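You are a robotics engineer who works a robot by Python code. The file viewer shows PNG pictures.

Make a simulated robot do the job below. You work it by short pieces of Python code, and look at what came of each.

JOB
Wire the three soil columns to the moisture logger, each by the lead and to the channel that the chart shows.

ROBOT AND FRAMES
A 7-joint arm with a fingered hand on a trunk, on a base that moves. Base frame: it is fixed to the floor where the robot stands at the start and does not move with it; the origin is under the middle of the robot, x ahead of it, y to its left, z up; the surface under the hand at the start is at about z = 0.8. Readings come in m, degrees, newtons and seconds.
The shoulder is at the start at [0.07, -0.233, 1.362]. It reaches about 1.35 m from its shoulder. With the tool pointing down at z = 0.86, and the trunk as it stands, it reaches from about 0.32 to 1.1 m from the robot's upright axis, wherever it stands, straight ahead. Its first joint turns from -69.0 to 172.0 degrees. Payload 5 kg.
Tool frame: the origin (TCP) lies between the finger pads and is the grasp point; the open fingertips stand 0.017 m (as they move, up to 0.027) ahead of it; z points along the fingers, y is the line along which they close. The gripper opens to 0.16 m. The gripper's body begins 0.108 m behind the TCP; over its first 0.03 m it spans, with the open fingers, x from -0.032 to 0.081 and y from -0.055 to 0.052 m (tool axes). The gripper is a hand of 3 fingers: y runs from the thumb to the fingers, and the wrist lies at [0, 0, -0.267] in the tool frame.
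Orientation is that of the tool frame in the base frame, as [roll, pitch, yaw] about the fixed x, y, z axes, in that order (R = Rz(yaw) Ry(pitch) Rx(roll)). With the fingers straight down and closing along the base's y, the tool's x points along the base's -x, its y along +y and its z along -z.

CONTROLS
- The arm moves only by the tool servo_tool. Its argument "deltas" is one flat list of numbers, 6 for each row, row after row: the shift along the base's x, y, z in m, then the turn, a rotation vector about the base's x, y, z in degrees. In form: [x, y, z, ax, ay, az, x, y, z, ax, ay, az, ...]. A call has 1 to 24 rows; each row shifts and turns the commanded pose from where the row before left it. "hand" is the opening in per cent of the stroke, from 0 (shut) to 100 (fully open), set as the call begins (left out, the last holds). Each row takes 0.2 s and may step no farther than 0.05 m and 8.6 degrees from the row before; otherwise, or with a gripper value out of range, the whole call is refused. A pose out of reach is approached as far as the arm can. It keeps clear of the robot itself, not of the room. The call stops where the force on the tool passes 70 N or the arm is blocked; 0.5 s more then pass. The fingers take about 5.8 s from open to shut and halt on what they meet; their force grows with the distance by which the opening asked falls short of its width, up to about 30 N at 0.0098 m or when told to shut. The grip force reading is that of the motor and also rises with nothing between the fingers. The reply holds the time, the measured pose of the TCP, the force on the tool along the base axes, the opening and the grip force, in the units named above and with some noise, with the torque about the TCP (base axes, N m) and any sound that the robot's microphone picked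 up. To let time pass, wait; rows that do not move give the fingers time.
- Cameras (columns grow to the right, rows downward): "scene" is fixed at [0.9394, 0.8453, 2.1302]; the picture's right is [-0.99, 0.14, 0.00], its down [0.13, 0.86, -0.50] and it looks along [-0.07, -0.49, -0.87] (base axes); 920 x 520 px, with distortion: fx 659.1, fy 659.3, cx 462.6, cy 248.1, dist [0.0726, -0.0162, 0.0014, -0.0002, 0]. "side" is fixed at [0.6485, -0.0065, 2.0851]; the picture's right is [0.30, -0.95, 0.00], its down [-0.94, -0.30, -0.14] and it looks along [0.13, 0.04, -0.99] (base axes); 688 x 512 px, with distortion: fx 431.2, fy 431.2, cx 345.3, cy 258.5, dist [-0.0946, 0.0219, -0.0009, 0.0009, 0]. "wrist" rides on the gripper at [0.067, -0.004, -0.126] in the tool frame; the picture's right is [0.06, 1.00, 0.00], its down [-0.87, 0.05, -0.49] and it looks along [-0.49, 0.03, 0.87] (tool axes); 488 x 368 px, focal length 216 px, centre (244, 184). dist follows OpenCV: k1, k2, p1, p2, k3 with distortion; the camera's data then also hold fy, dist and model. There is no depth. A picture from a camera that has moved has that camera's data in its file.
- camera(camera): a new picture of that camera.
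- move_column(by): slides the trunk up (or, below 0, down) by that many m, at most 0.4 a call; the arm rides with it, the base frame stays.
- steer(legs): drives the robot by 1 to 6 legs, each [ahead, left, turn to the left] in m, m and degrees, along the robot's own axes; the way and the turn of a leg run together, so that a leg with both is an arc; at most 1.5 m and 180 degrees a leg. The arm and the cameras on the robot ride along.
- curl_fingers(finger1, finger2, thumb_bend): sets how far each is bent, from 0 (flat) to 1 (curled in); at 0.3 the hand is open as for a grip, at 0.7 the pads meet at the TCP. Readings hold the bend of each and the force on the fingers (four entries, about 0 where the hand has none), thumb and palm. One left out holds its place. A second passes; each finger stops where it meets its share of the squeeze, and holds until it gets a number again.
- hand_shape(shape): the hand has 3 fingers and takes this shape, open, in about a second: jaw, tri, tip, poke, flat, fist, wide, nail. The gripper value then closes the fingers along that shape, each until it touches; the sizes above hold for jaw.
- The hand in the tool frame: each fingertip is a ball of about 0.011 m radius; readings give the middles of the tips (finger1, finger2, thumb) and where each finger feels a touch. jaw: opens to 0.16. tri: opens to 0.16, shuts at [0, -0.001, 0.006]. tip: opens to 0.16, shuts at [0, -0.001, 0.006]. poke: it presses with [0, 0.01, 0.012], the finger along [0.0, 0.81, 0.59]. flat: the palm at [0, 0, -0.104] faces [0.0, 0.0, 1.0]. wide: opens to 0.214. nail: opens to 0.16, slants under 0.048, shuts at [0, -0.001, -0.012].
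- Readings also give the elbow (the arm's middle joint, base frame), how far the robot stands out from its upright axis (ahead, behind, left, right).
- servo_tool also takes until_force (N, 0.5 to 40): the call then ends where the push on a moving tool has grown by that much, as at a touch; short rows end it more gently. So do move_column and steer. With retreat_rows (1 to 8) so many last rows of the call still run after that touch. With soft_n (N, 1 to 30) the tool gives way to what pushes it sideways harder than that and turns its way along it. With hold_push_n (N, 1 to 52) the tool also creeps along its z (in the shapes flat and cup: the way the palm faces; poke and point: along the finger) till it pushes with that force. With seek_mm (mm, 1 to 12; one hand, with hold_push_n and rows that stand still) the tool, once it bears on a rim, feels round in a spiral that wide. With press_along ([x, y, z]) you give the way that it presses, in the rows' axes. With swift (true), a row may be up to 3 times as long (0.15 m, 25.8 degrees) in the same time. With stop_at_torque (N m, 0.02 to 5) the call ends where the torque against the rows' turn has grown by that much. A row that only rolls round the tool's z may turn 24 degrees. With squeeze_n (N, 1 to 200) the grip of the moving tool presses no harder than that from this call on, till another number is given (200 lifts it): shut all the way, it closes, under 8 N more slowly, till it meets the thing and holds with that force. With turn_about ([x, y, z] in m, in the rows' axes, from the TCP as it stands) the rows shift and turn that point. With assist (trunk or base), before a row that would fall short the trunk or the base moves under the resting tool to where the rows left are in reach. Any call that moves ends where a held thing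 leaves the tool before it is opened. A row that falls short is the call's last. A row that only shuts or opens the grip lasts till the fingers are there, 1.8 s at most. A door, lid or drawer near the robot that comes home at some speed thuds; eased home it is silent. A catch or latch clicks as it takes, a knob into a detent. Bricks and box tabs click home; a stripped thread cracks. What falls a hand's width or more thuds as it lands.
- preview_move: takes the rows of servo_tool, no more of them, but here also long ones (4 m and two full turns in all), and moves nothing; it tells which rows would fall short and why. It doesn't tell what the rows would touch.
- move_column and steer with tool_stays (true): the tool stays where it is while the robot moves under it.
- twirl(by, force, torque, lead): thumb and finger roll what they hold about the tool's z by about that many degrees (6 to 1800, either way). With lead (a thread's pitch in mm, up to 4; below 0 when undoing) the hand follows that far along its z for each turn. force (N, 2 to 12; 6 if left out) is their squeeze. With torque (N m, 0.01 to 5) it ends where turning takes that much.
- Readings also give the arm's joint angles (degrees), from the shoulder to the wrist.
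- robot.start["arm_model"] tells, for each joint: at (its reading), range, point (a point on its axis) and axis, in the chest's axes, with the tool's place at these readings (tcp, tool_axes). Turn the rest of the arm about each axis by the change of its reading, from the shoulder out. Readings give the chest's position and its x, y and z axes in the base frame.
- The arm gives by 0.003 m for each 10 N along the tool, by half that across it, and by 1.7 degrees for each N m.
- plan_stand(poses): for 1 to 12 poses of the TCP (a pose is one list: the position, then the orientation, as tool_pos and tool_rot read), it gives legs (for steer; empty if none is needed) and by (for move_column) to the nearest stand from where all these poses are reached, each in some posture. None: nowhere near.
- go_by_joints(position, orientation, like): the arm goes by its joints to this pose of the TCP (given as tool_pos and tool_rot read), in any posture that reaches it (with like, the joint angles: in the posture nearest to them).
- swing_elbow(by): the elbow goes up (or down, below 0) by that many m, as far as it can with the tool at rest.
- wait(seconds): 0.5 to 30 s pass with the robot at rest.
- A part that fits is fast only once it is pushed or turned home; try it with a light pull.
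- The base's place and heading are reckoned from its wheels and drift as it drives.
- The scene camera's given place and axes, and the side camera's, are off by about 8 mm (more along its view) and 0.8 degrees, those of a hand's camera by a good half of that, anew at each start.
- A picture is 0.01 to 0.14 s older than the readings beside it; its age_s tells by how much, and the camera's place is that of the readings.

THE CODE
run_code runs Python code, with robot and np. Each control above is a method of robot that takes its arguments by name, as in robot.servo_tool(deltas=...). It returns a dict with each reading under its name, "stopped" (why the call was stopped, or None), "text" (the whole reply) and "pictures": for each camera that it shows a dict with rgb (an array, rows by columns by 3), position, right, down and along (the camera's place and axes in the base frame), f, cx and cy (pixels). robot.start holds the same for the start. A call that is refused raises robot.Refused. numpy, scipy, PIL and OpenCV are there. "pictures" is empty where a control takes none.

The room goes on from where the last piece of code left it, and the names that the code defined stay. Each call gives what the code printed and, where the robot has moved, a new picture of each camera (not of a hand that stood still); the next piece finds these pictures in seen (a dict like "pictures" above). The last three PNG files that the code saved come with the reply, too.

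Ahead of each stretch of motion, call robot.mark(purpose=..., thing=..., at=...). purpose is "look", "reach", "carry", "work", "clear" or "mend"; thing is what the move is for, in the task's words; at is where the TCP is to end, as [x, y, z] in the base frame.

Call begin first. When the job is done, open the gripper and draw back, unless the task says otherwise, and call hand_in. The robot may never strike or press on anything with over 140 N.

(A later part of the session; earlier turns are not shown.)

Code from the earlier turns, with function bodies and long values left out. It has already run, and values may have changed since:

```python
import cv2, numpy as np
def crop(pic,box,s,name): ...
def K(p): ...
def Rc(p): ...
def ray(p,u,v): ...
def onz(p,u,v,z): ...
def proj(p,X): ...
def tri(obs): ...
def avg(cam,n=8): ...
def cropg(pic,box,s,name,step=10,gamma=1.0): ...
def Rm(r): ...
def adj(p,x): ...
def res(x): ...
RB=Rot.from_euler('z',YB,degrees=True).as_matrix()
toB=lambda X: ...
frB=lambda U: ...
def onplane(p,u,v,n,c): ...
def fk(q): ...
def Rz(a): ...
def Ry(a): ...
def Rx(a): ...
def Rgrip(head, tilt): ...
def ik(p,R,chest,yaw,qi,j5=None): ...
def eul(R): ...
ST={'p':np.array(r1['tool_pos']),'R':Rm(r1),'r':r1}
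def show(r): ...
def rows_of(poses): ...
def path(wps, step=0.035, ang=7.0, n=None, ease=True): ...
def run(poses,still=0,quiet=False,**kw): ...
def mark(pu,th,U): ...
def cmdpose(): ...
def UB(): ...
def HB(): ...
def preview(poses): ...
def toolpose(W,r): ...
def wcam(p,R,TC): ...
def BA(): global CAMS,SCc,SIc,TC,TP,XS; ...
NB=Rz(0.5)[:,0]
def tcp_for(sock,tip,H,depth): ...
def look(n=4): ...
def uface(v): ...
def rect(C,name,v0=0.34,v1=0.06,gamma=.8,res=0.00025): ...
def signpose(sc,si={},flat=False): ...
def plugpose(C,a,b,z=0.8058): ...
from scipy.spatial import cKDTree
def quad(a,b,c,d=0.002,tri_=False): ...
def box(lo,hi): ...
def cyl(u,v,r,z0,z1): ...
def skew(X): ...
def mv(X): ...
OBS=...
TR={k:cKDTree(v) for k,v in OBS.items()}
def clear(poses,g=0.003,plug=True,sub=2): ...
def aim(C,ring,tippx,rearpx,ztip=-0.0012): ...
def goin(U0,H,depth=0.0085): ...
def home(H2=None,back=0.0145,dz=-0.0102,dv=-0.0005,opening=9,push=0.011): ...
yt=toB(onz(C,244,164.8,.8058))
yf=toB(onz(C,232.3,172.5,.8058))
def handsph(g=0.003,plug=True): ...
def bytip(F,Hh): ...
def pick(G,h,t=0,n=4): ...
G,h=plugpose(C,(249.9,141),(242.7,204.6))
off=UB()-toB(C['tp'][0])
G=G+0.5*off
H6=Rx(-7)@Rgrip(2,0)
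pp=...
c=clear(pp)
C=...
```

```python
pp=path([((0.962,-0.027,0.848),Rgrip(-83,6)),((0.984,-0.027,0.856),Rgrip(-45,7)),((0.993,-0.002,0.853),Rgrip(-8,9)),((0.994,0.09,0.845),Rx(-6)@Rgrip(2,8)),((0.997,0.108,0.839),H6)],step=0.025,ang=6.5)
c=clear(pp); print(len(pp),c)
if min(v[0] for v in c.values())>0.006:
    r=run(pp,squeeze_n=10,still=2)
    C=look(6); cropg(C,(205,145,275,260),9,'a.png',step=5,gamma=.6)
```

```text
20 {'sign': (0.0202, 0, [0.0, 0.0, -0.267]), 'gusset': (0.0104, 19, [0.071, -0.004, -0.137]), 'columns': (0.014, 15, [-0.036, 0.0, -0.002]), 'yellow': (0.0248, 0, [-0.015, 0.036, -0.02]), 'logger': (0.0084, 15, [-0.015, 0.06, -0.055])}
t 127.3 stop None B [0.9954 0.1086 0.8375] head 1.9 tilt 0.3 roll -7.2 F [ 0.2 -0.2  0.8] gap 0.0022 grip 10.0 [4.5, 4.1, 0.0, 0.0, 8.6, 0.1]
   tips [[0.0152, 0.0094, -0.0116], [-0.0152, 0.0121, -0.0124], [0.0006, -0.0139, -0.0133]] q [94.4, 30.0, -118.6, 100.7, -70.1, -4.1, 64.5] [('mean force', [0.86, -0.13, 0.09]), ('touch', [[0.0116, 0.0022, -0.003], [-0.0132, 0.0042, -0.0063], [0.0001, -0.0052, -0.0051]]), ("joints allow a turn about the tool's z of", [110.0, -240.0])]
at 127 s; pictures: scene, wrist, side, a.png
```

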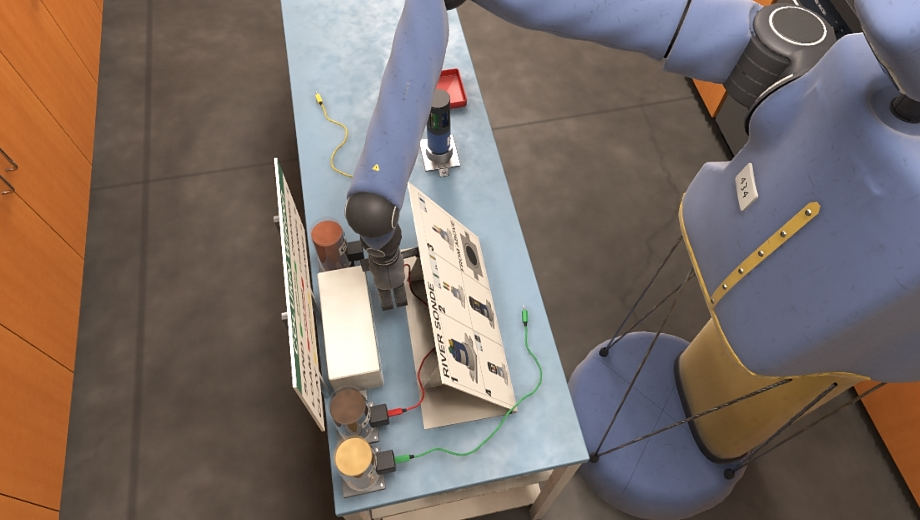

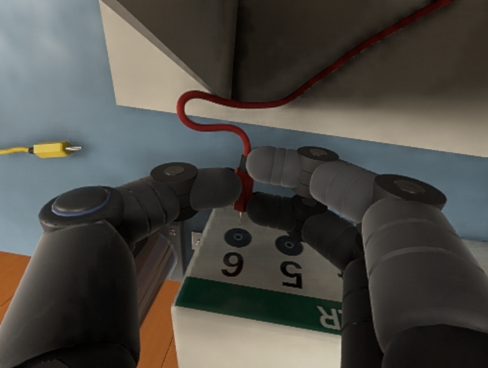

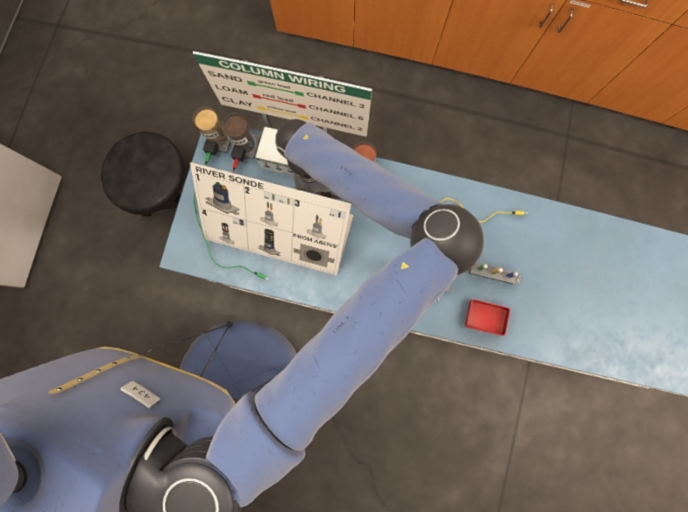

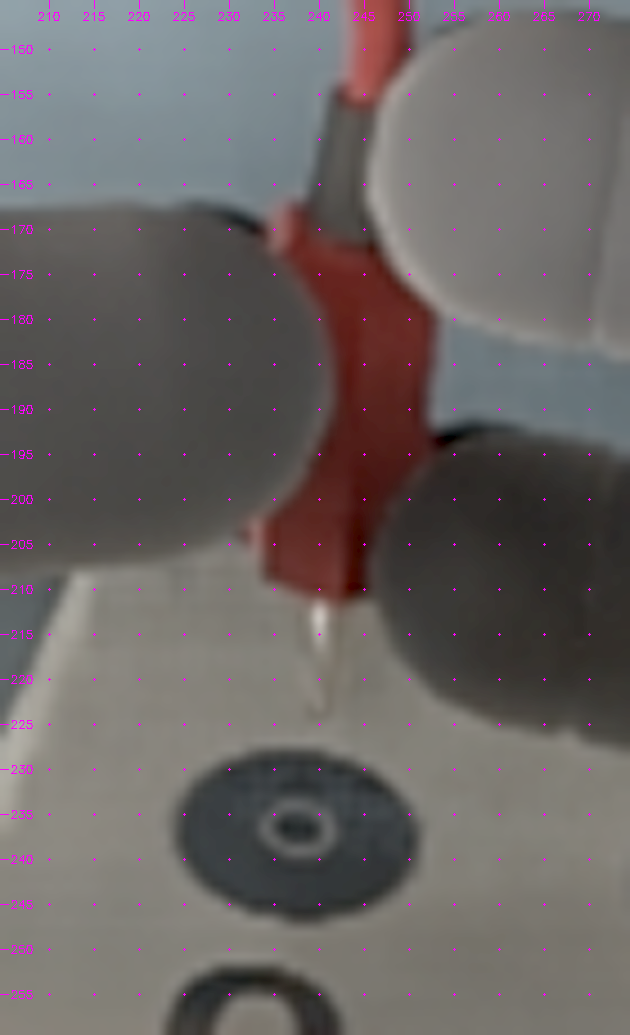

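```python
def aim(C,ring,tippx,rearpx,ztip=-0.0018,roll=0,keep=False):
    a=toB(onz(C,*ring,0.8400)); b=toB(onplane(C,*ring,RB[:,0],uface(a[1]))); S_=(a+b)/2
    t=onz(TC,*tippx,ztip); q=onz(TC,*rearpx,ztip); yaw=np.degrees(np.arctan2(t[1]-q[1],q[0]-t[0]))
    off=UB()-toB(C['tp'][0]); dR=(RB.T@C['tp'][1])@HB().T
    Hn=HB() if keep else Rx(roll)@Rgrip(0.3-yaw,0); U0=tcp_for(S_,t,dR@Hn,0)+off
    print('socket',a.round(4),b.round(4),'tip',t.round(4),'yaw %.1f'%yaw,'off',off.round(4),'mouth cmd',U0.round(4),'delta',(U0-UB()).round(4))
    return S_,U0,Hn,t,off
S_,U0,H,tip,off=aim(C,(237.5,236.5),(240,223.7),(244,170),roll=-7)
mark('work','red lead into channel 6',U0+NB*0.014)
r=run(path([(U0-NB*0.0025,H)],n=2),still=1)
C=look(10); cropg(C,(222,200,258,240),26,'a.png',step=2,gamma=.6)
```

```text
socket [1.044  0.1089 0.84  ] [1.0442 0.1089 0.8397] tip [-0.0365 -0.0015 -0.0018] yaw -0.3 off [ 0.0012 -0.0017  0.0015] mouth cmd [1.0088 0.1081 0.8396] delta [0.0118 0.0001 0.0006]
t 128.1 stop None B [1.0066 0.1095 0.8394] head 0.6 tilt 0.1 roll -7.0 F [-0.7 -0.4 -0.7] gap 0.0026 grip 10.0 [5.4, 4.0, 0.0, 0.0, 9.0, 0.0]
   tips [[0.0152, 0.0094, -0.0116], [-0.0152, 0.0121, -0.0124], [0.0006, -0.0139, -0.0133]] q [94.3, 29.7, -118.2, 99.4, -70.2, -3.8, 64.9] [('touch', [[0.0092, 0.0021, -0.0034], [-0.013, 0.0033, -0.0061], [-0.001, -0.006, -0.0047]]), ("joints allow a turn about the tool's z of", [110.0, -240.0])]
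at 128 s; pictures: scene, wrist, side, a.png
```

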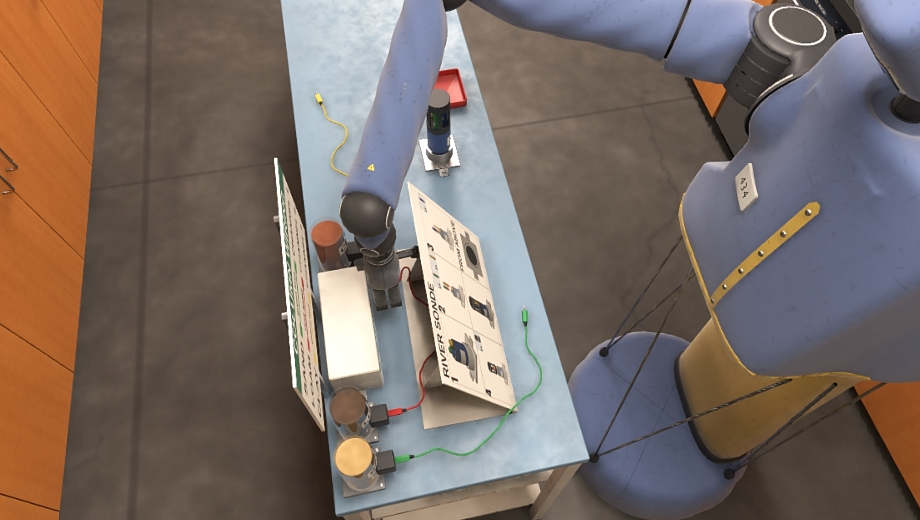

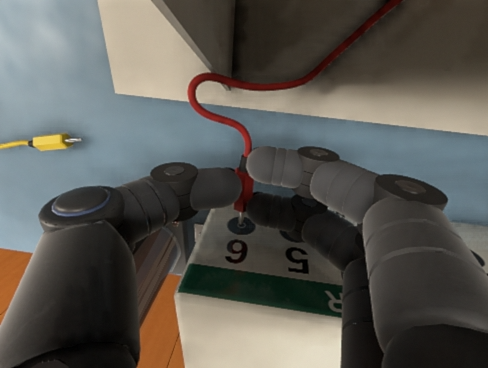

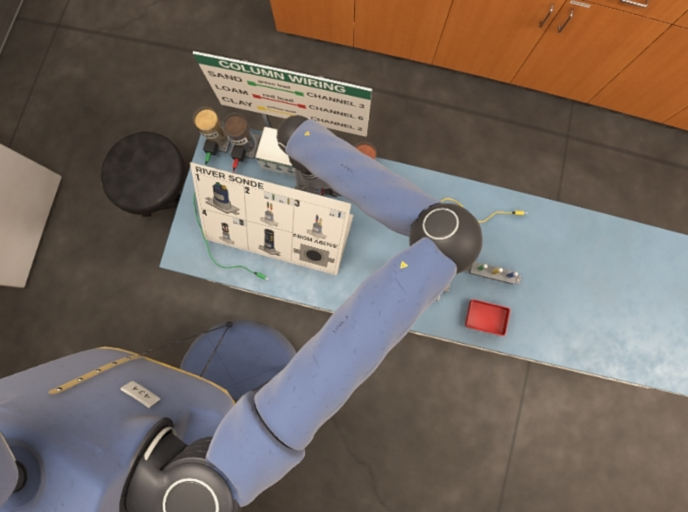

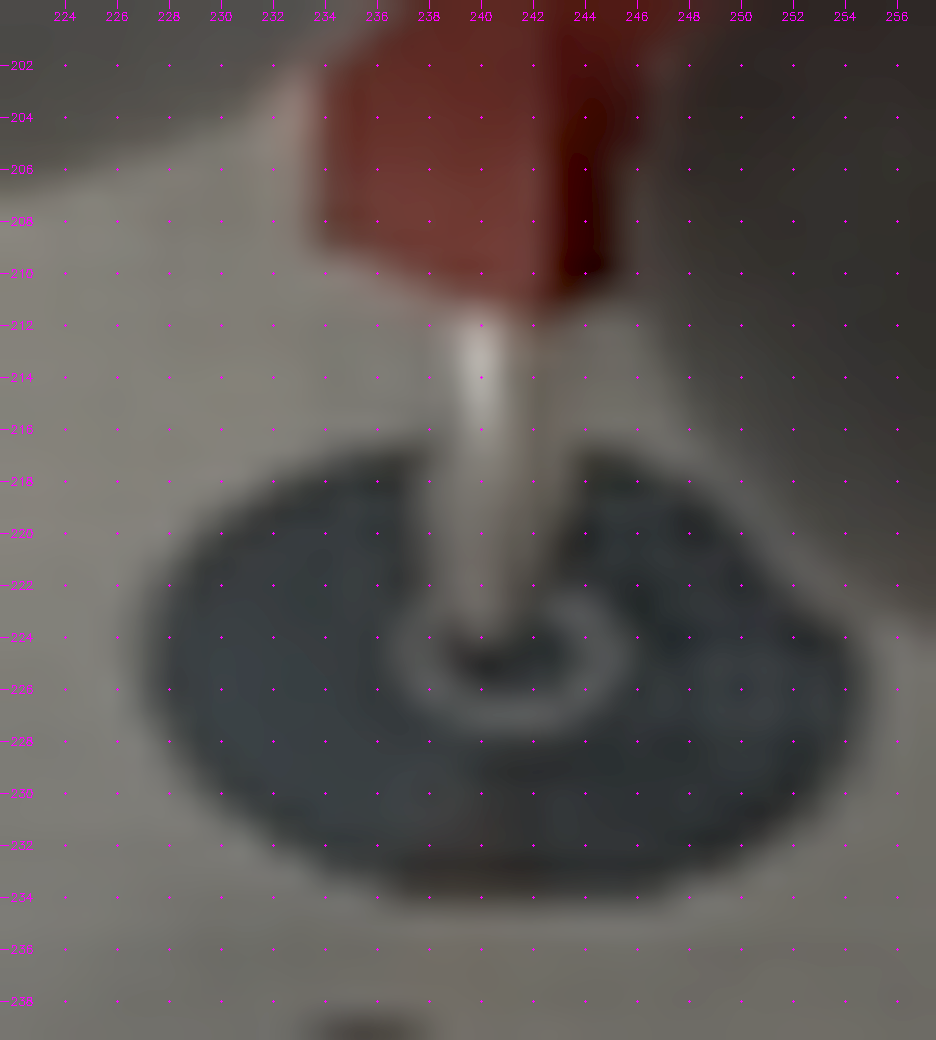

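```python
S_,U1,H,tip,off=aim(C,(241.1,224.8),(240.2,223.5),(244,170),keep=True)
U0=np.r_[(U0[0]+U1[0])/2,U1[1],(U0[2]+2*U1[2])/3]
r=run([(frB(U0+NB*d),RB@H) for d in(-0.0015,0,0.002,0.004,0.006,0.008,0.010)],until_force=7)
C=look(); cropg(C,(210,150,275,250),10,'a.png',step=5,gamma=.55)
```

```text
socket [1.0457 0.1089 0.84  ] [1.0442 0.109  0.8417] tip [-0.0363 -0.0014 -0.0018] yaw -0.1 off [-0.0001 -0.001  -0.0009] mouth cmd [1.0086 0.1087 0.8381] delta [ 0.0023  0.0006 -0.0015]
t 130.4 stop stopped in row 7: the force on the tool changed by as much as was asked; the commanded pose now lies on the row's line, as far along as the tool got B [1.0167 0.1077 0.837 ] head 0.9 tilt -0.2 roll -7.0 F [-1.6  1.   1. ] gap 0.0026 grip 9.9 [5.1, 6.6, 0.1, 0.0, 9.1, 0.1]
   tips [[0.0152, 0.0094, -0.0116], [-0.0152, 0.0121, -0.0124], [0.0006, -0.0139, -0.0133]] q [94.0, 29.3, -118.1, 97.9, -70.0, -3.6, 63.6] [('touch', [[0.0097, 0.0023, -0.0033], [-0.0171, 0.0039, -0.0054], [-0.0013, -0.0067, -0.0054]]), ("joints allow a turn about the tool's z of", [110.0, -240.0]), ('stopped in row 7', "the force on the tool changed by as much as was asked; the commanded pose now lies on the row's line, as far along as the tool got")]
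at 130 s; pictures: scene, wrist, side, a.png
```

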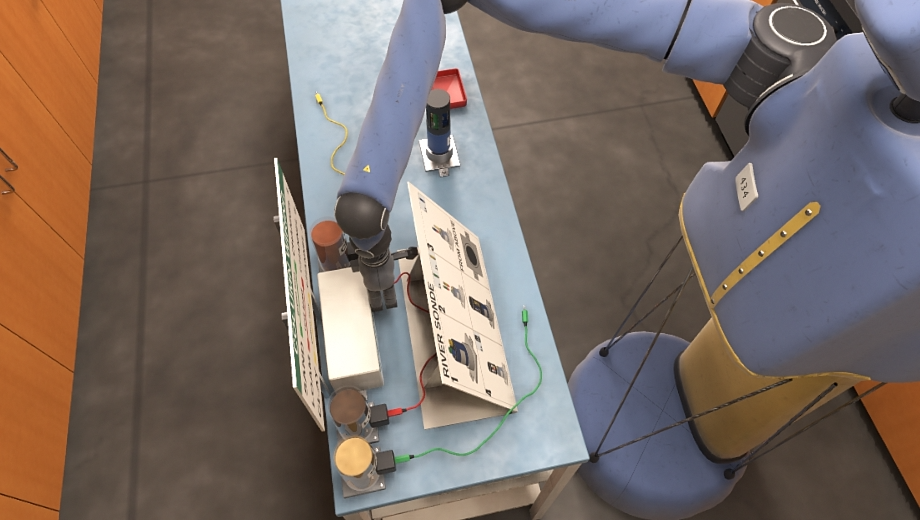

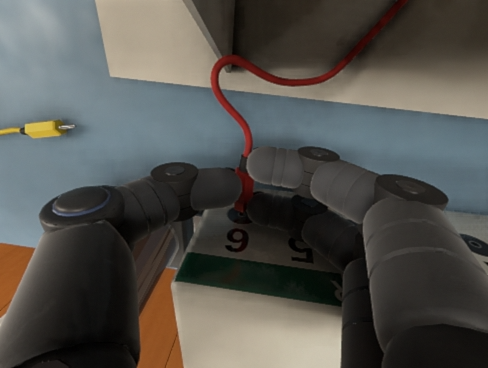

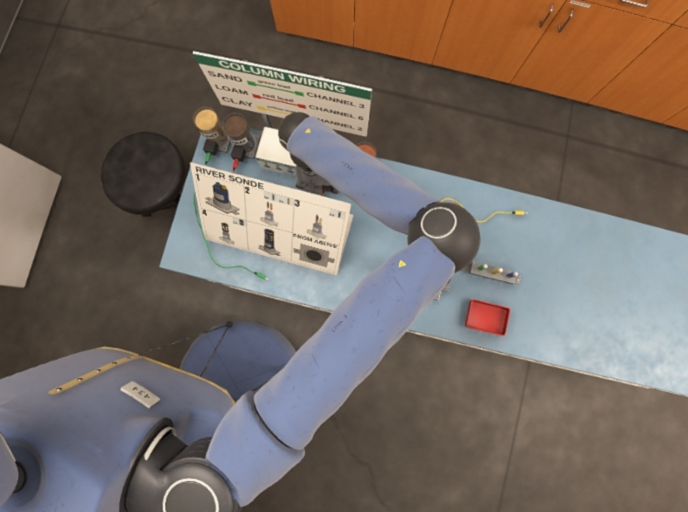

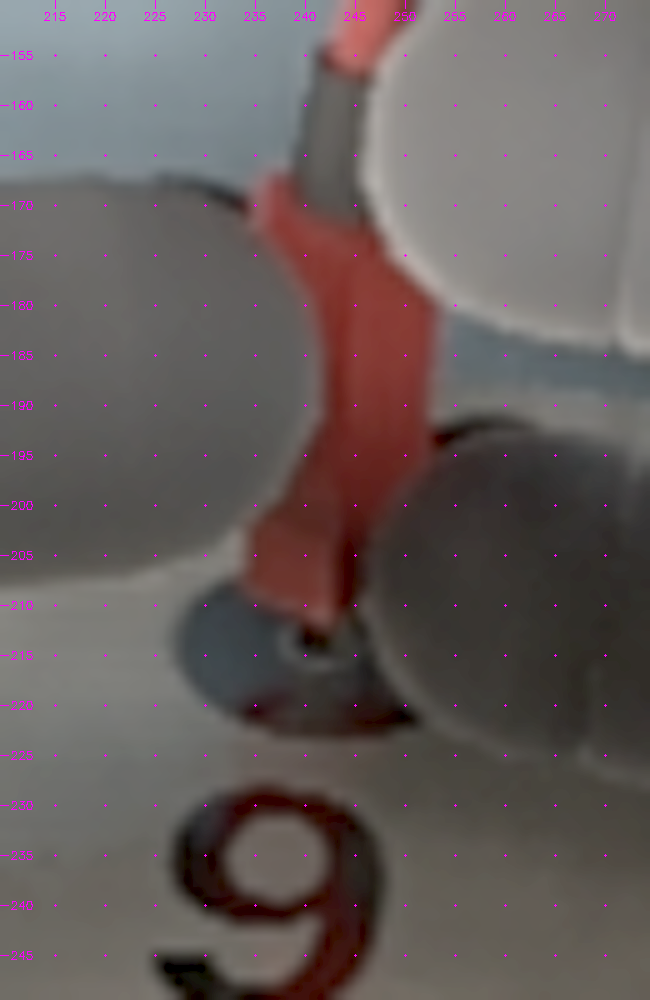

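```python
def home(H2,back=0.0125,dzt=0.010,dyt=-0.0007,opening=9,push=0.0115):
    U=UB()
    run([],still=1,hand=opening,quiet=True)
    run(path([(U-NB*back+H2@[0,dyt,dzt],H2)],n=2),quiet=True)
    r=run([],still=2,hand=0,squeeze_n=10)
    C=look(2); cropg(C,(210,150,275,250),8,'a.png',step=5,gamma=.55)
    U=UB()
    r=run([(frB(U+NB*d),RB@H2) for d in np.linspace(0.0015,push,7)],until_force=16)
    if r['stopped']: ST['R']=RB@H2; ST['p']=cmdpose()
    if r.get('heard'):
        F=-toB(r['contact_force'])[0]; d=(F/2.4+1.5)*0.001; U=UB()
        r2=run([(frB(U-NB*d*s),RB@H2) for s in(.6,1)],still=4)
    C=look(); cropg(C,(210,150,275,250),8,'b.png',step=5,gamma=.55)
    return r
ST['R']=RB@H; ST['p']=cmdpose(); print(UB())
r=home(Rx(-7)@Rgrip(1.0,0))
```

```text
[1.01667755 0.10879689 0.83830113]
t 134.1 stop None B [1.0032 0.105  0.8277] head 1.1 tilt 0.1 roll -7.0 F [-0.2  0.5  0.2] gap 0.0036 grip 4.4 [0.1, 1.7, 0.0, 0.0, 3.6, 0.0]
   tips [[0.0144, 0.007, -0.0108], [-0.0144, 0.0148, -0.0113], [-0.0003, -0.0157, -0.0131]] q [93.3, 30.1, -118.3, 99.3, -69.7, -4.7, 64.0] [('mean force', [0.29, 0.64, 0.08]), ('touch', [None, [-0.0161, 0.0057, -0.0139], [-0.006, -0.0079, -0.0134]]), ("joints allow a turn about the tool's z of", [110.0, -240.0])]
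t 135.8 stop None B [1.0121 0.1064 0.8282] head 1.1 tilt 0.0 roll -7.2 F [-14.3  -1.6  -0.4] gap 0.0026 grip 10.4 [0.0, 4.5, 0.1, 0.0, 13.4, 0.0]
   tips [[0.0148, 0.0059, -0.0127], [-0.015, 0.0142, -0.012], [0.0002, -0.0154, -0.0127]] q [93.1, 29.6, -118.1, 97.9, -69.8, -4.3, 63.3] [('touch', [None, [-0.0154, 0.0059, -0.0132], [-0.004, -0.0064, -0.014]]), ("joints allow a turn about the tool's z of", [110.0, -240.0]), ('heard', 'snap')]
t 137.1 stop None B [1.009  0.1072 0.8292] head 1.1 tilt 0.1 roll -7.1 F [4.8 1.1 0.5] gap 0.0021 grip 9.7 [0.0, 4.2, 0.1, 0.0, 7.1, 0.1]
   tips [[0.0148, 0.0059, -0.0127], [-0.015, 0.0142, -0.012], [0.0002, -0.0154, -0.0127]] q [93.2, 29.8, -117.9, 98.5, -70.0, -4.4, 63.6] [('mean force', [3.81, 0.62, 0.03]), ('touch', [None, [-0.0145, 0.0054, -0.0123], [-0.006, -0.0064, -0.0125]]), ("joints allow a turn about the tool's z of", [110.0, -240.0])]
at 137 s; pictures: scene, wrist, side, a.png, b.png
```

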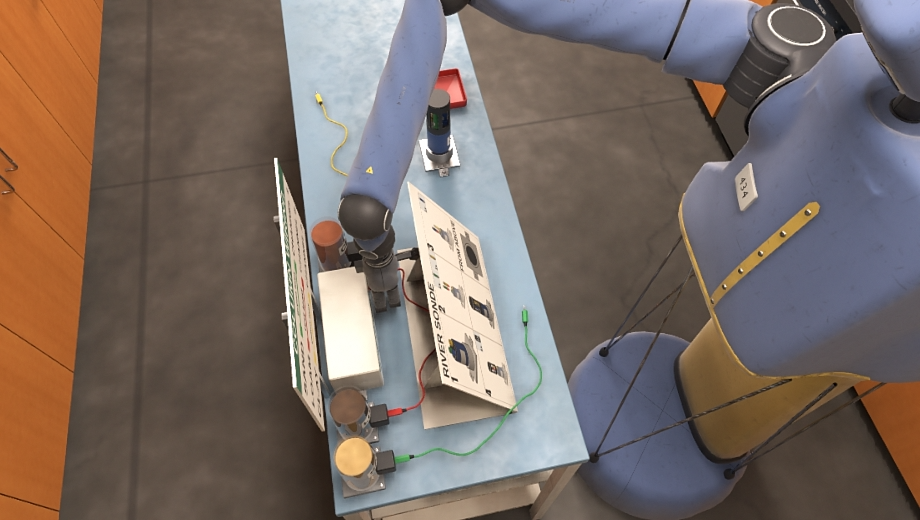

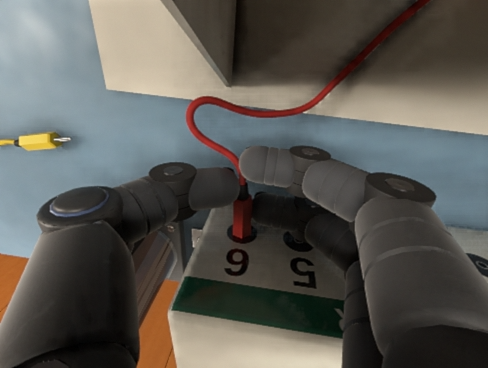

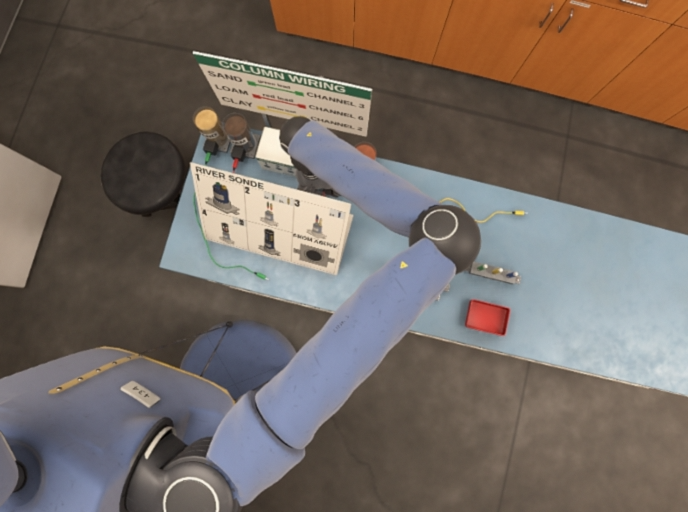

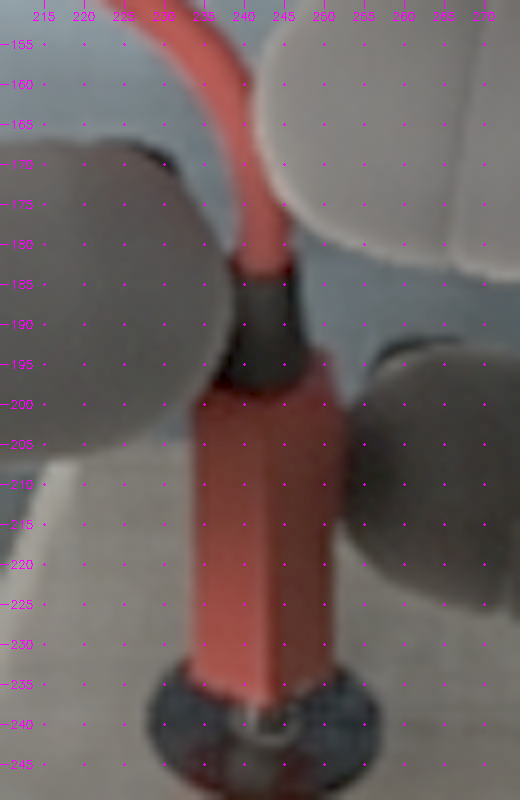

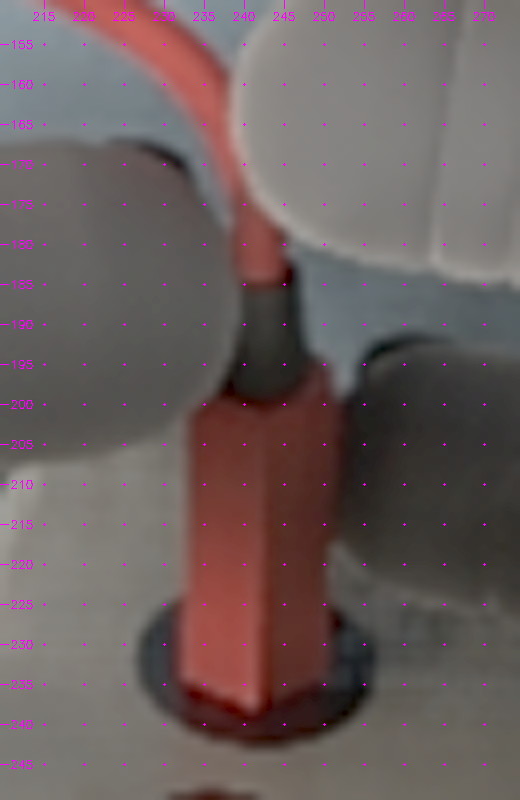

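```python
def addplug(k,v): OBS[k]=box((uface(v)-0.038,v-.0058,.834),(uface(v),v+.0058,.846)); TR[k]=cKDTree(OBS[k])
addplug('loamplug',0.392); addplug('ch6',0.109); del TR['yellow']
d=(yt-yf)/np.linalg.norm(yt-yf); hy=102.0; Gy=yt-0.0345*np.array([np.cos(np.radians(hy)),np.sin(np.radians(hy)),0])
mark('clear','red lead',(1.005,0.108,0.86))
run([],still=1,hand=11,quiet=True)
pp=path([(UB()+[-0.001,0.003,0.026],Rx(-7)@Rgrip(1,3)),((1.001,0.09,0.868),Rx(-3)@Rgrip(1,9)),((1.0,0.0,0.868),Rgrip(12,8)),((1.003,-0.065,0.86),Rgrip(50,4)),((Gy[0],Gy[1],0.835),Rgrip(hy,0))],step=0.028,ang=7)
c=clear(pp,g=0.02,plug=False); print(len(pp),c,preview(pp))
if min(v[0] for k,v in c.items() if k!='ch6')>0.006:
    mark('reach','yellow lead',(Gy[0],Gy[1],0.80))
    r=run(pp,hand=13.5)
    C=look(); cropg(C,(215,120,275,220),10,'a.png',step=5,gamma=1)
```

```text
19 {'sign': (0.0235, 1, [0.071, -0.004, -0.137]), 'gusset': (0.021, 0, [0.071, -0.004, -0.137]), 'logger': (0.0048, 0, [-0.015, 0.064, -0.055]), 'columns': (0.0186, 18, [0.0, -0.068, -0.055]), 'ch6': (0.0039, 0, [-0.015, 0.02, -0.012])} every row is in reach
at 139 s; pictures: scene, wrist, side
```

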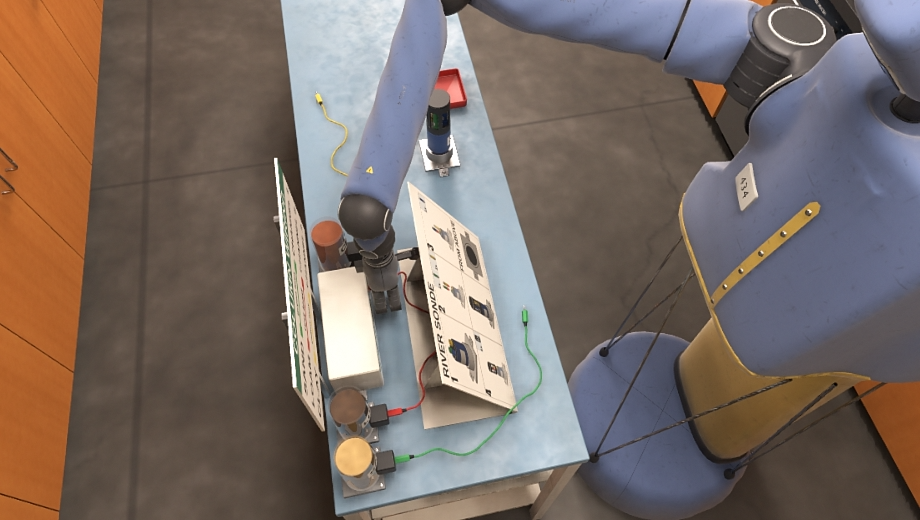

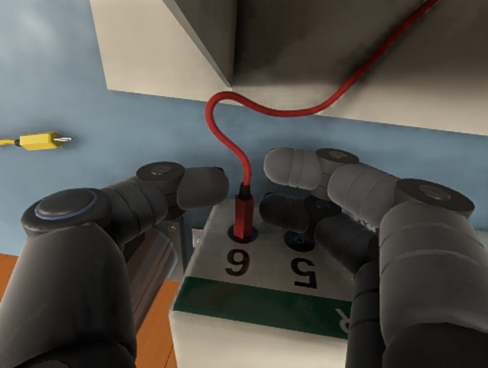

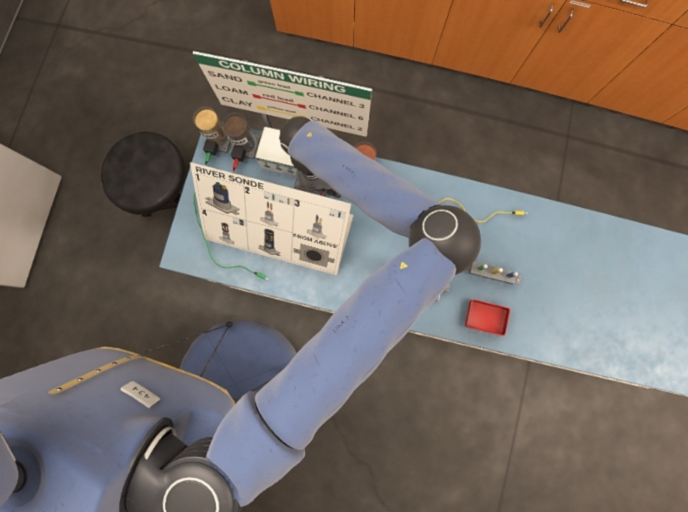

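```python
pp=path([(UB()+[-0.004,0.003,0.026],Rx(-7)@Rgrip(1,3)),((1.0,0.09,0.868),Rx(-3)@Rgrip(1,9)),((1.0,0.0,0.868),Rgrip(12,8)),((1.003,-0.065,0.86),Rgrip(50,4)),((Gy[0],Gy[1],0.835),Rgrip(hy,0))],step=0.028,ang=7)
c=clear(pp,g=0.02,plug=False); print(len(pp),c)
mark('reach','yellow lead',(Gy[0],Gy[1],0.80))
r=run(pp,hand=13.5)
C=look(); cropg(C,(215,120,275,220),10,'a.png',step=5,gamma=1)
```

```text
19 {'sign': (0.022, 1, [0.071, -0.004, -0.137]), 'gusset': (0.02, 0, [0.071, -0.004, -0.137]), 'logger': (0.0068, 0, [-0.015, 0.061, -0.064]), 'columns': (0.0186, 18, [0.0, -0.068, -0.055]), 'ch6': (0.0038, 0, [-0.015, 0.02, -0.012])}
t 142.9 stop None B [ 1.0136 -0.0655  0.8358] head 102.5 tilt 0.0 roll 0.0 F [ 0.3  0.6 -0.3] gap 0.0216 grip 0.0 [0.0, 0.0, 0.0, 0.0, 0.1, 0.0]
   tips [[0.015, 0.0208, -0.0121], [-0.0153, 0.0208, -0.0124], [0.0003, -0.0229, -0.0133]] q [98.8, 45.3, -124.7, 97.1, -61.1, 2.4, -55.2] [("joints allow a turn about the tool's z of", [230.0, -120.0])]
at 143 s; pictures: scene, wrist, side, a.png
```

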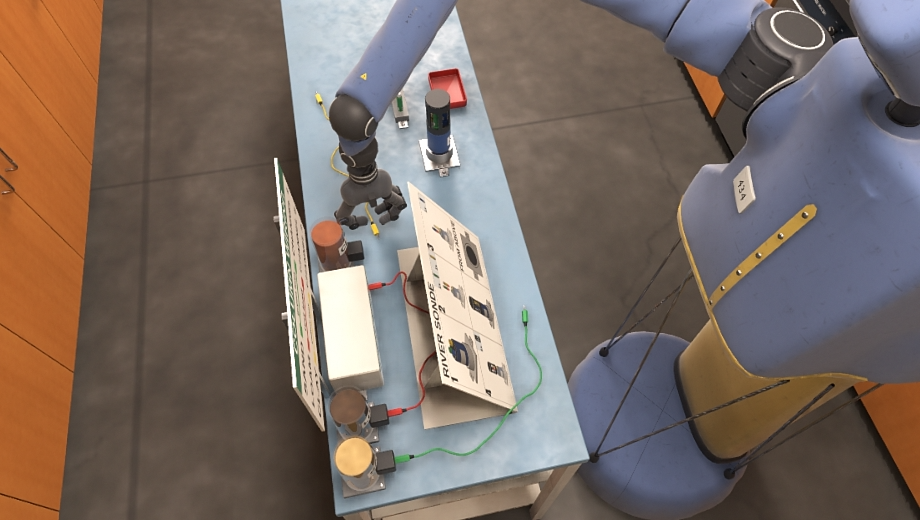

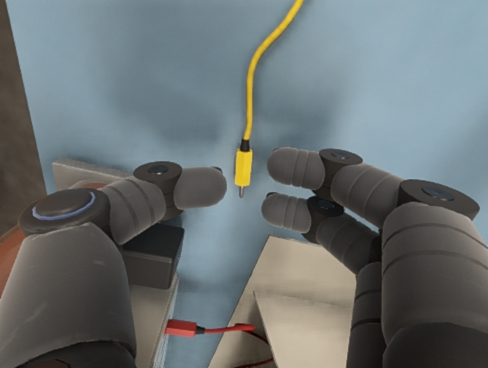

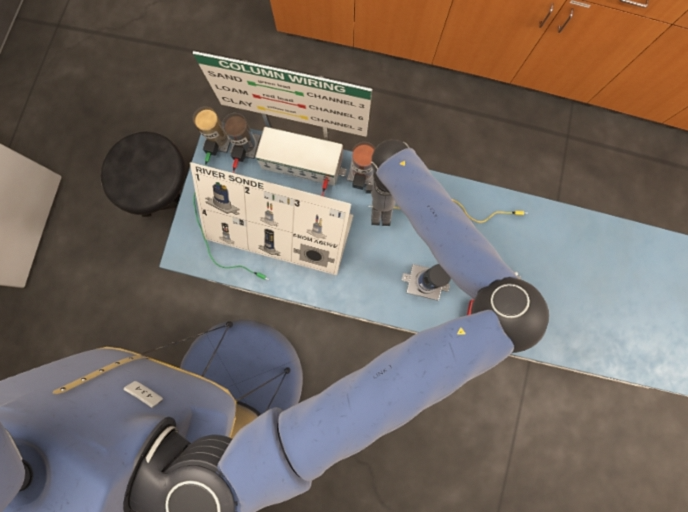

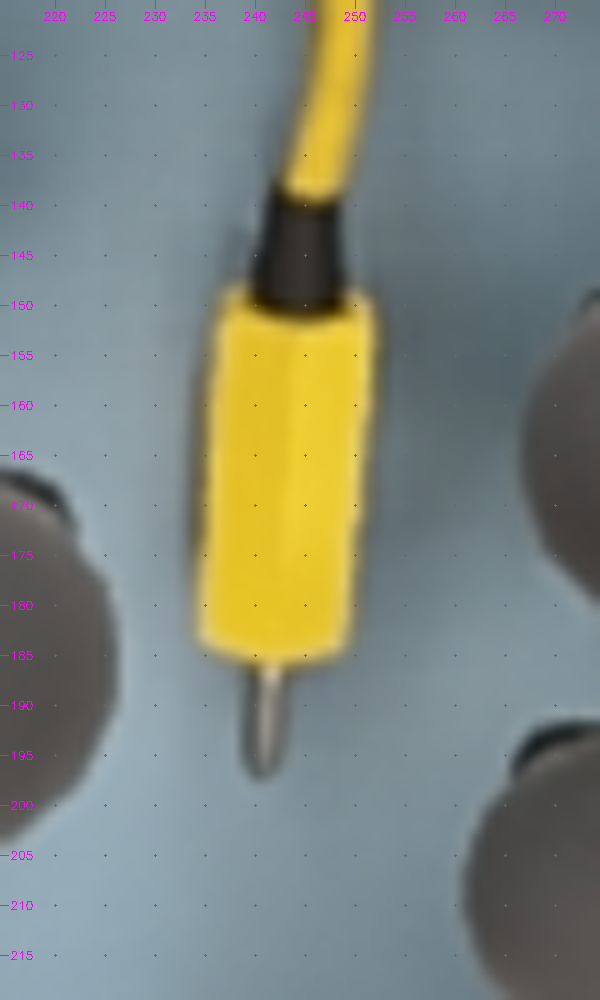

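```python
G,h=plugpose(C,(245.3,138),(240.6,197.5)); off=UB()-toB(C['tp'][0]); print(G,h,off)
G=G+0.5*off
r=pick(G,h-0.3,0,n=3)
mark('carry','yellow lead',(1.005,0.26,0.839))
r=run(path([(UB()+[0,0,0.024],HB())],n=3))
C=look(); cropg(C,(210,140,275,240),8,'a.png',step=5,gamma=1)
Ht=Rgrip(2,10)
pp=path([((1.003,-0.068,0.85),Rgrip(62,3)),((0.996,-0.05,0.866),Rgrip(22,7)),((0.995,0.01,0.87),Ht),((0.995,0.15,0.87),Ht),((0.995,0.22,0.858),Rgrip(2,7)),((0.996,0.26,0.839),Rgrip(2,0))],step=0.028,ang=7)
print(len(pp),clear(pp),preview(pp))
```

```text
boot [ 1.0182 -0.0809  0.8058] tip [ 1.0077 -0.0304  0.8058] len 0.0516 head 101.8
[ 1.0146774  -0.06401841  0.8058    ] 101.78076280300873 [-6.84289351e-05  8.90906594e-05 -1.15763689e-03]
t 145.1 stop None B [ 1.0146 -0.0652  0.7983] head 101.6 tilt -0.0 roll -0.2 F [-0.1 -1.3  3.7] gap 0.0219 grip 0.1 [1.5, 1.9, 0.0, 0.0, 0.9, 0.1]
   tips [[0.015, 0.0208, -0.0121], [-0.0153, 0.0208, -0.0124], [0.0003, -0.0229, -0.0133]] q [95.5, 44.5, -124.6, 95.0, -58.9, 0.9, -55.3] [('mean force', [-0.08, -0.26, 2.0]), ('touch', [[0.0148, 0.02, -0.0023], [-0.015, 0.0203, -0.002], [-0.0006, -0.022, -0.0026]]), ("joints allow a turn about the tool's z of", [230.0, -120.0])]
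t 146.9 stop None B [ 1.0147 -0.0655  0.7986] head 101.6 tilt -0.0 roll -0.2 F [-1.6  0.1  2.5] gap 0.0052 grip 5.6 [2.2, 3.3, 0.1, 0.0, 3.9, 0.0]
   tips [[0.0152, 0.0112, -0.012], [-0.0151, 0.012, -0.012], [-0.0002, -0.0162, -0.0129]] q [95.5, 44.6, -124.5, 95.0, -59.0, 0.9, -55.3] [('mean force', [-0.83, -0.15, 2.68]), ('touch', [[0.0147, 0.0049, -0.0063], [-0.0158, 0.0055, -0.006], [-0.0009, -0.0065, -0.008]]), ("joints allow a turn about the tool's z of", [230.0, -120.0])]
t 148.7 stop None B [ 1.0164 -0.0643  0.8219] head 101.7 tilt -0.1 roll -0.3 F [-0.  -0.7  0.4] gap 0.0038 grip 5.1 [1.5, 2.0, 0.0, 0.1, 3.5, 0.1]
   tips [[0.0152, 0.0112, -0.012], [-0.0151, 0.012, -0.012], [0.0, -0.0153, -0.0135]] q [97.2, 45.2, -123.9, 96.3, -60.7, 1.4, -54.9] [('touch', [[0.0097, 0.0033, -0.0037], [-0.0118, 0.004, -0.0055], [-0.0044, -0.0059, -0.0049]]), ("joints allow a turn about the tool's z of", [230.0, -120.0])]
25 {'columns': (0.0142, 15, [-0.036, 0.0, -0.002]), 'sign': (0.0175, 23, [0.071, -0.004, -0.137]), 'logger': (0.009, 24, [-0.036, 0.0, -0.002]), 'gusset': (0.0275, 24, [0.015, 0.06, -0.055]), 'ch6': (0.0177, 18, [-0.036, 0.0, -0.002])} every row is in reach
at 149 s; pictures: scene, wrist, side, a.png
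```

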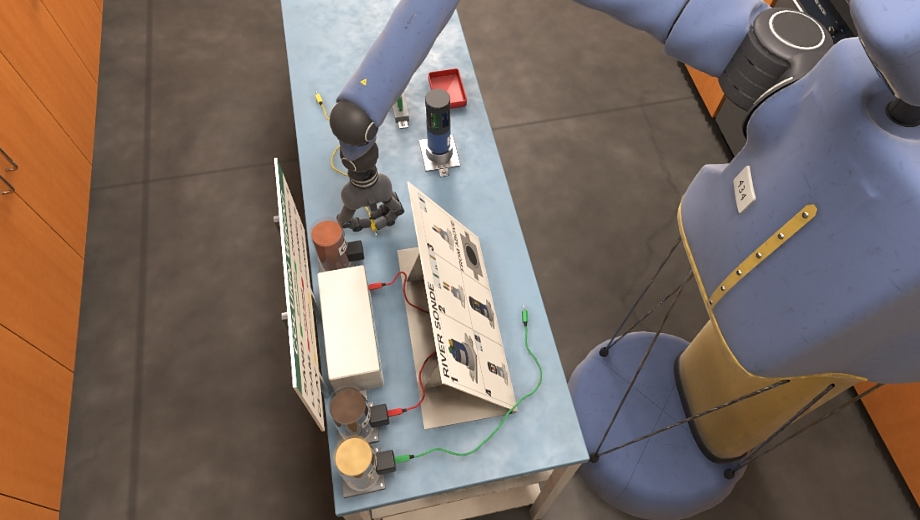

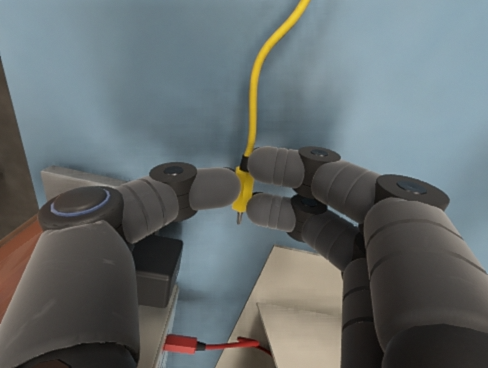

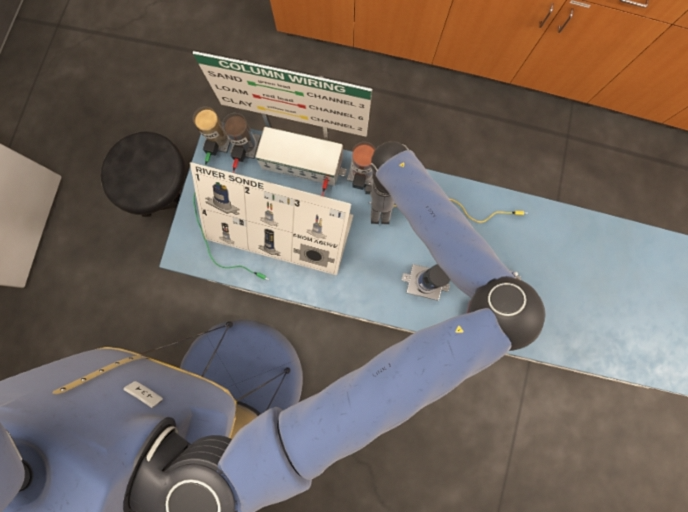

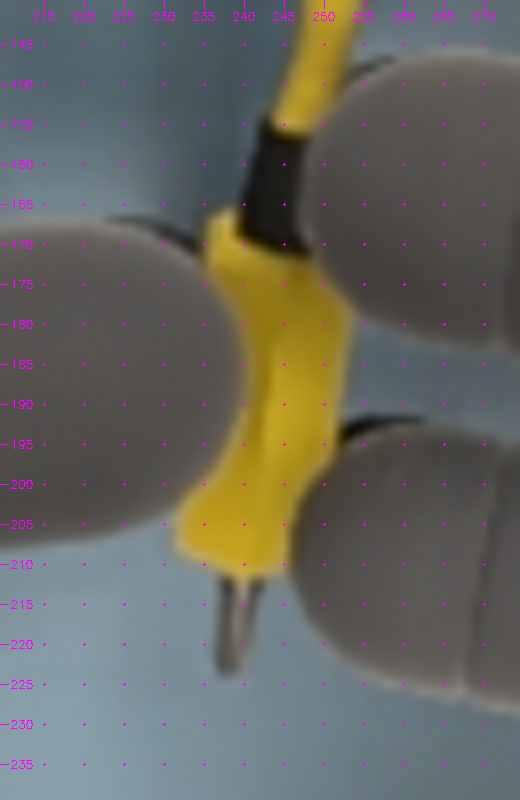

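```python
pp=path([((1.003,-0.068,0.85),Rgrip(62,3)),((0.996,-0.05,0.866),Rgrip(22,7)),((0.995,0.01,0.87),Ht),((0.995,0.15,0.87),Ht),((0.995,0.22,0.858),Rgrip(2,7)),((0.996,0.26,0.839),Rgrip(2,0))],step=0.03,ang=6.8,n=24)
r=run(pp,squeeze_n=10,still=1)
C=look(8); cropg(C,(205,145,275,275),8,'a.png',step=5,gamma=.7)
```

```text
t 155.2 stop None B [0.9962 0.2578 0.8394] head 2.1 tilt 0.1 roll 0.1 F [-0.6  0.   0.3] gap 0.002 grip 9.8 [3.6, 5.0, 0.0, 0.1, 8.4, 0.1]
   tips [[0.0151, 0.0103, -0.0124], [-0.0153, 0.0109, -0.0122], [-0.0002, -0.0142, -0.0131]] q [92.2, 21.9, -113.4, 99.2, -67.4, -1.7, 71.1] [('mean force', [-0.02, 0.06, -0.11]), ('touch', [[0.0099, 0.0024, -0.0027], [-0.0135, 0.0035, -0.0047], [-0.0043, -0.0057, -0.0034]]), ("joints allow a turn about the tool's z of", [100.0, -250.0])]
at 155 s; pictures: scene, wrist, side, a.png
```

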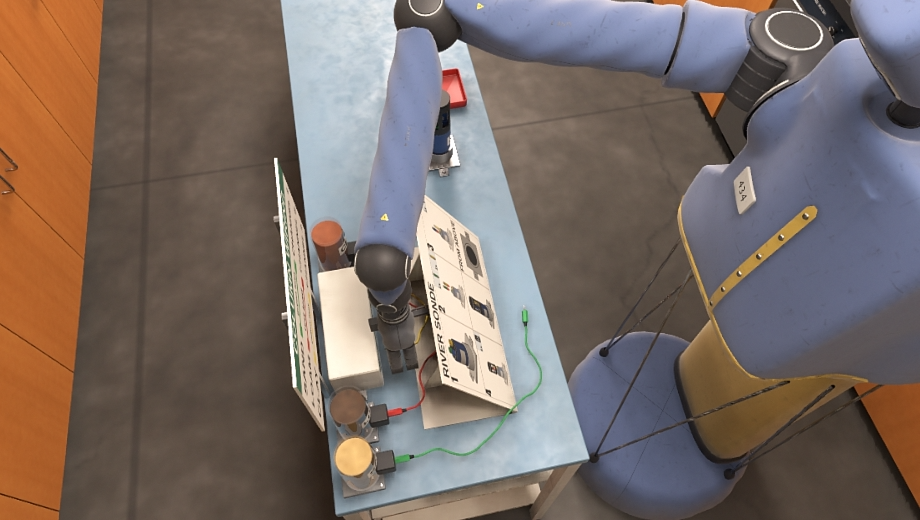

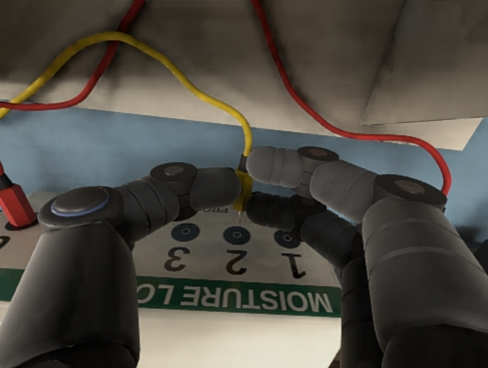

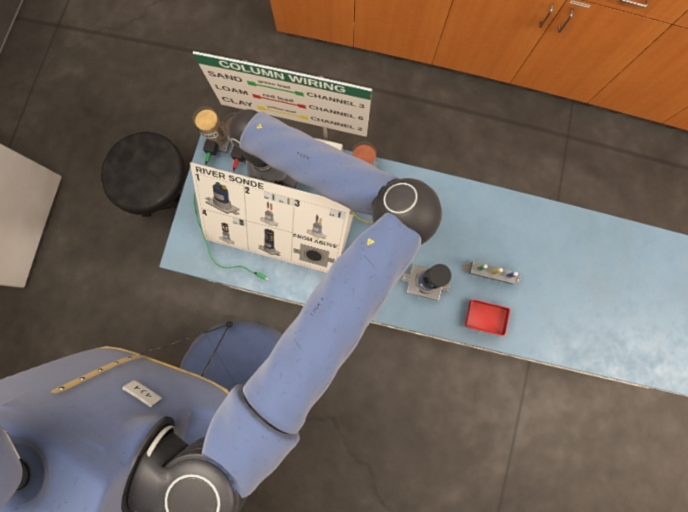

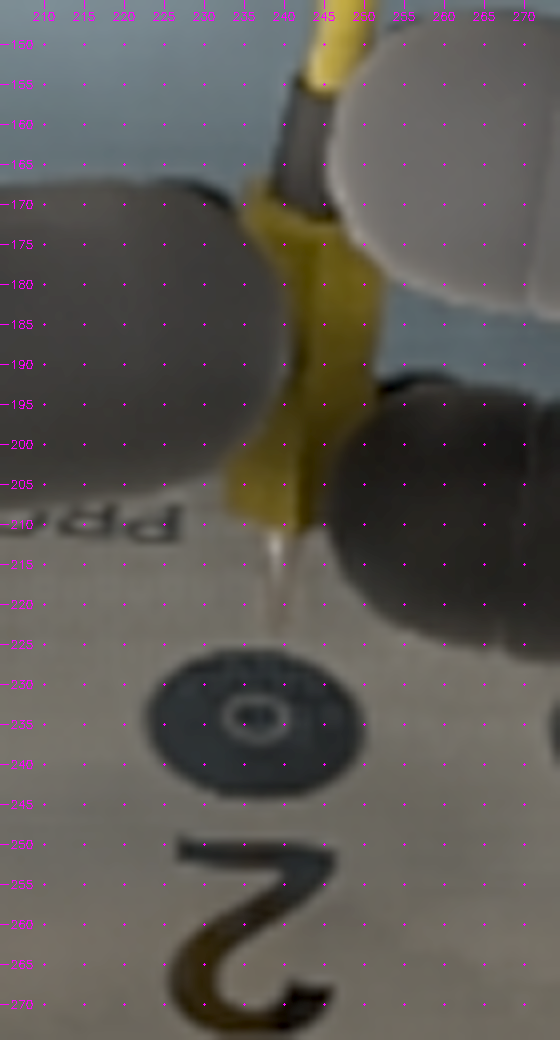

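```python
C14=C
print('ch3',toB(onz(C,185.3,231.3,.84)))
S_,U0,H,tip,off=aim(C,(236.5,234.2),(239.2,223),(243.8,169.5))
mark('work','yellow lead into channel 2',U0+NB*0.014)
r=run(path([(U0-NB*0.0025,H)],n=2),still=1)
C=look(10); cropg(C,(222,200,258,240),26,'a.png',step=2,gamma=.6)
```

```text
ch3 [1.04463585 0.21874983 0.84      ]
socket [1.0437 0.2567 0.84  ] [1.043  0.2567 0.8409] tip [-0.0358 -0.0021 -0.0018] yaw -0.9 off [ 0.0002  0.0015 -0.0007] mouth cmd [1.0076 0.2595 0.838 ] delta [ 0.0116 -0.0005 -0.001 ]
t 156.2 stop None B [1.0044 0.2597 0.8373] head 1.4 tilt -0.1 roll -0.3 F [-0.3  0.8  0.1] gap 0.002 grip 9.6 [3.5, 5.1, 0.0, 0.0, 8.5, 0.0]
   tips [[0.0151, 0.0103, -0.0124], [-0.0153, 0.0109, -0.0122], [-0.0002, -0.0142, -0.0131]] q [92.0, 21.4, -113.3, 97.9, -67.7, -1.5, 71.1] [('touch', [[0.0102, 0.002, -0.003], [-0.0132, 0.0038, -0.0049], [-0.0038, -0.0058, -0.0036]]), ("joints allow a turn about the tool's z of", [100.0, -250.0])]
at 156 s; pictures: scene, wrist, side, a.png
```

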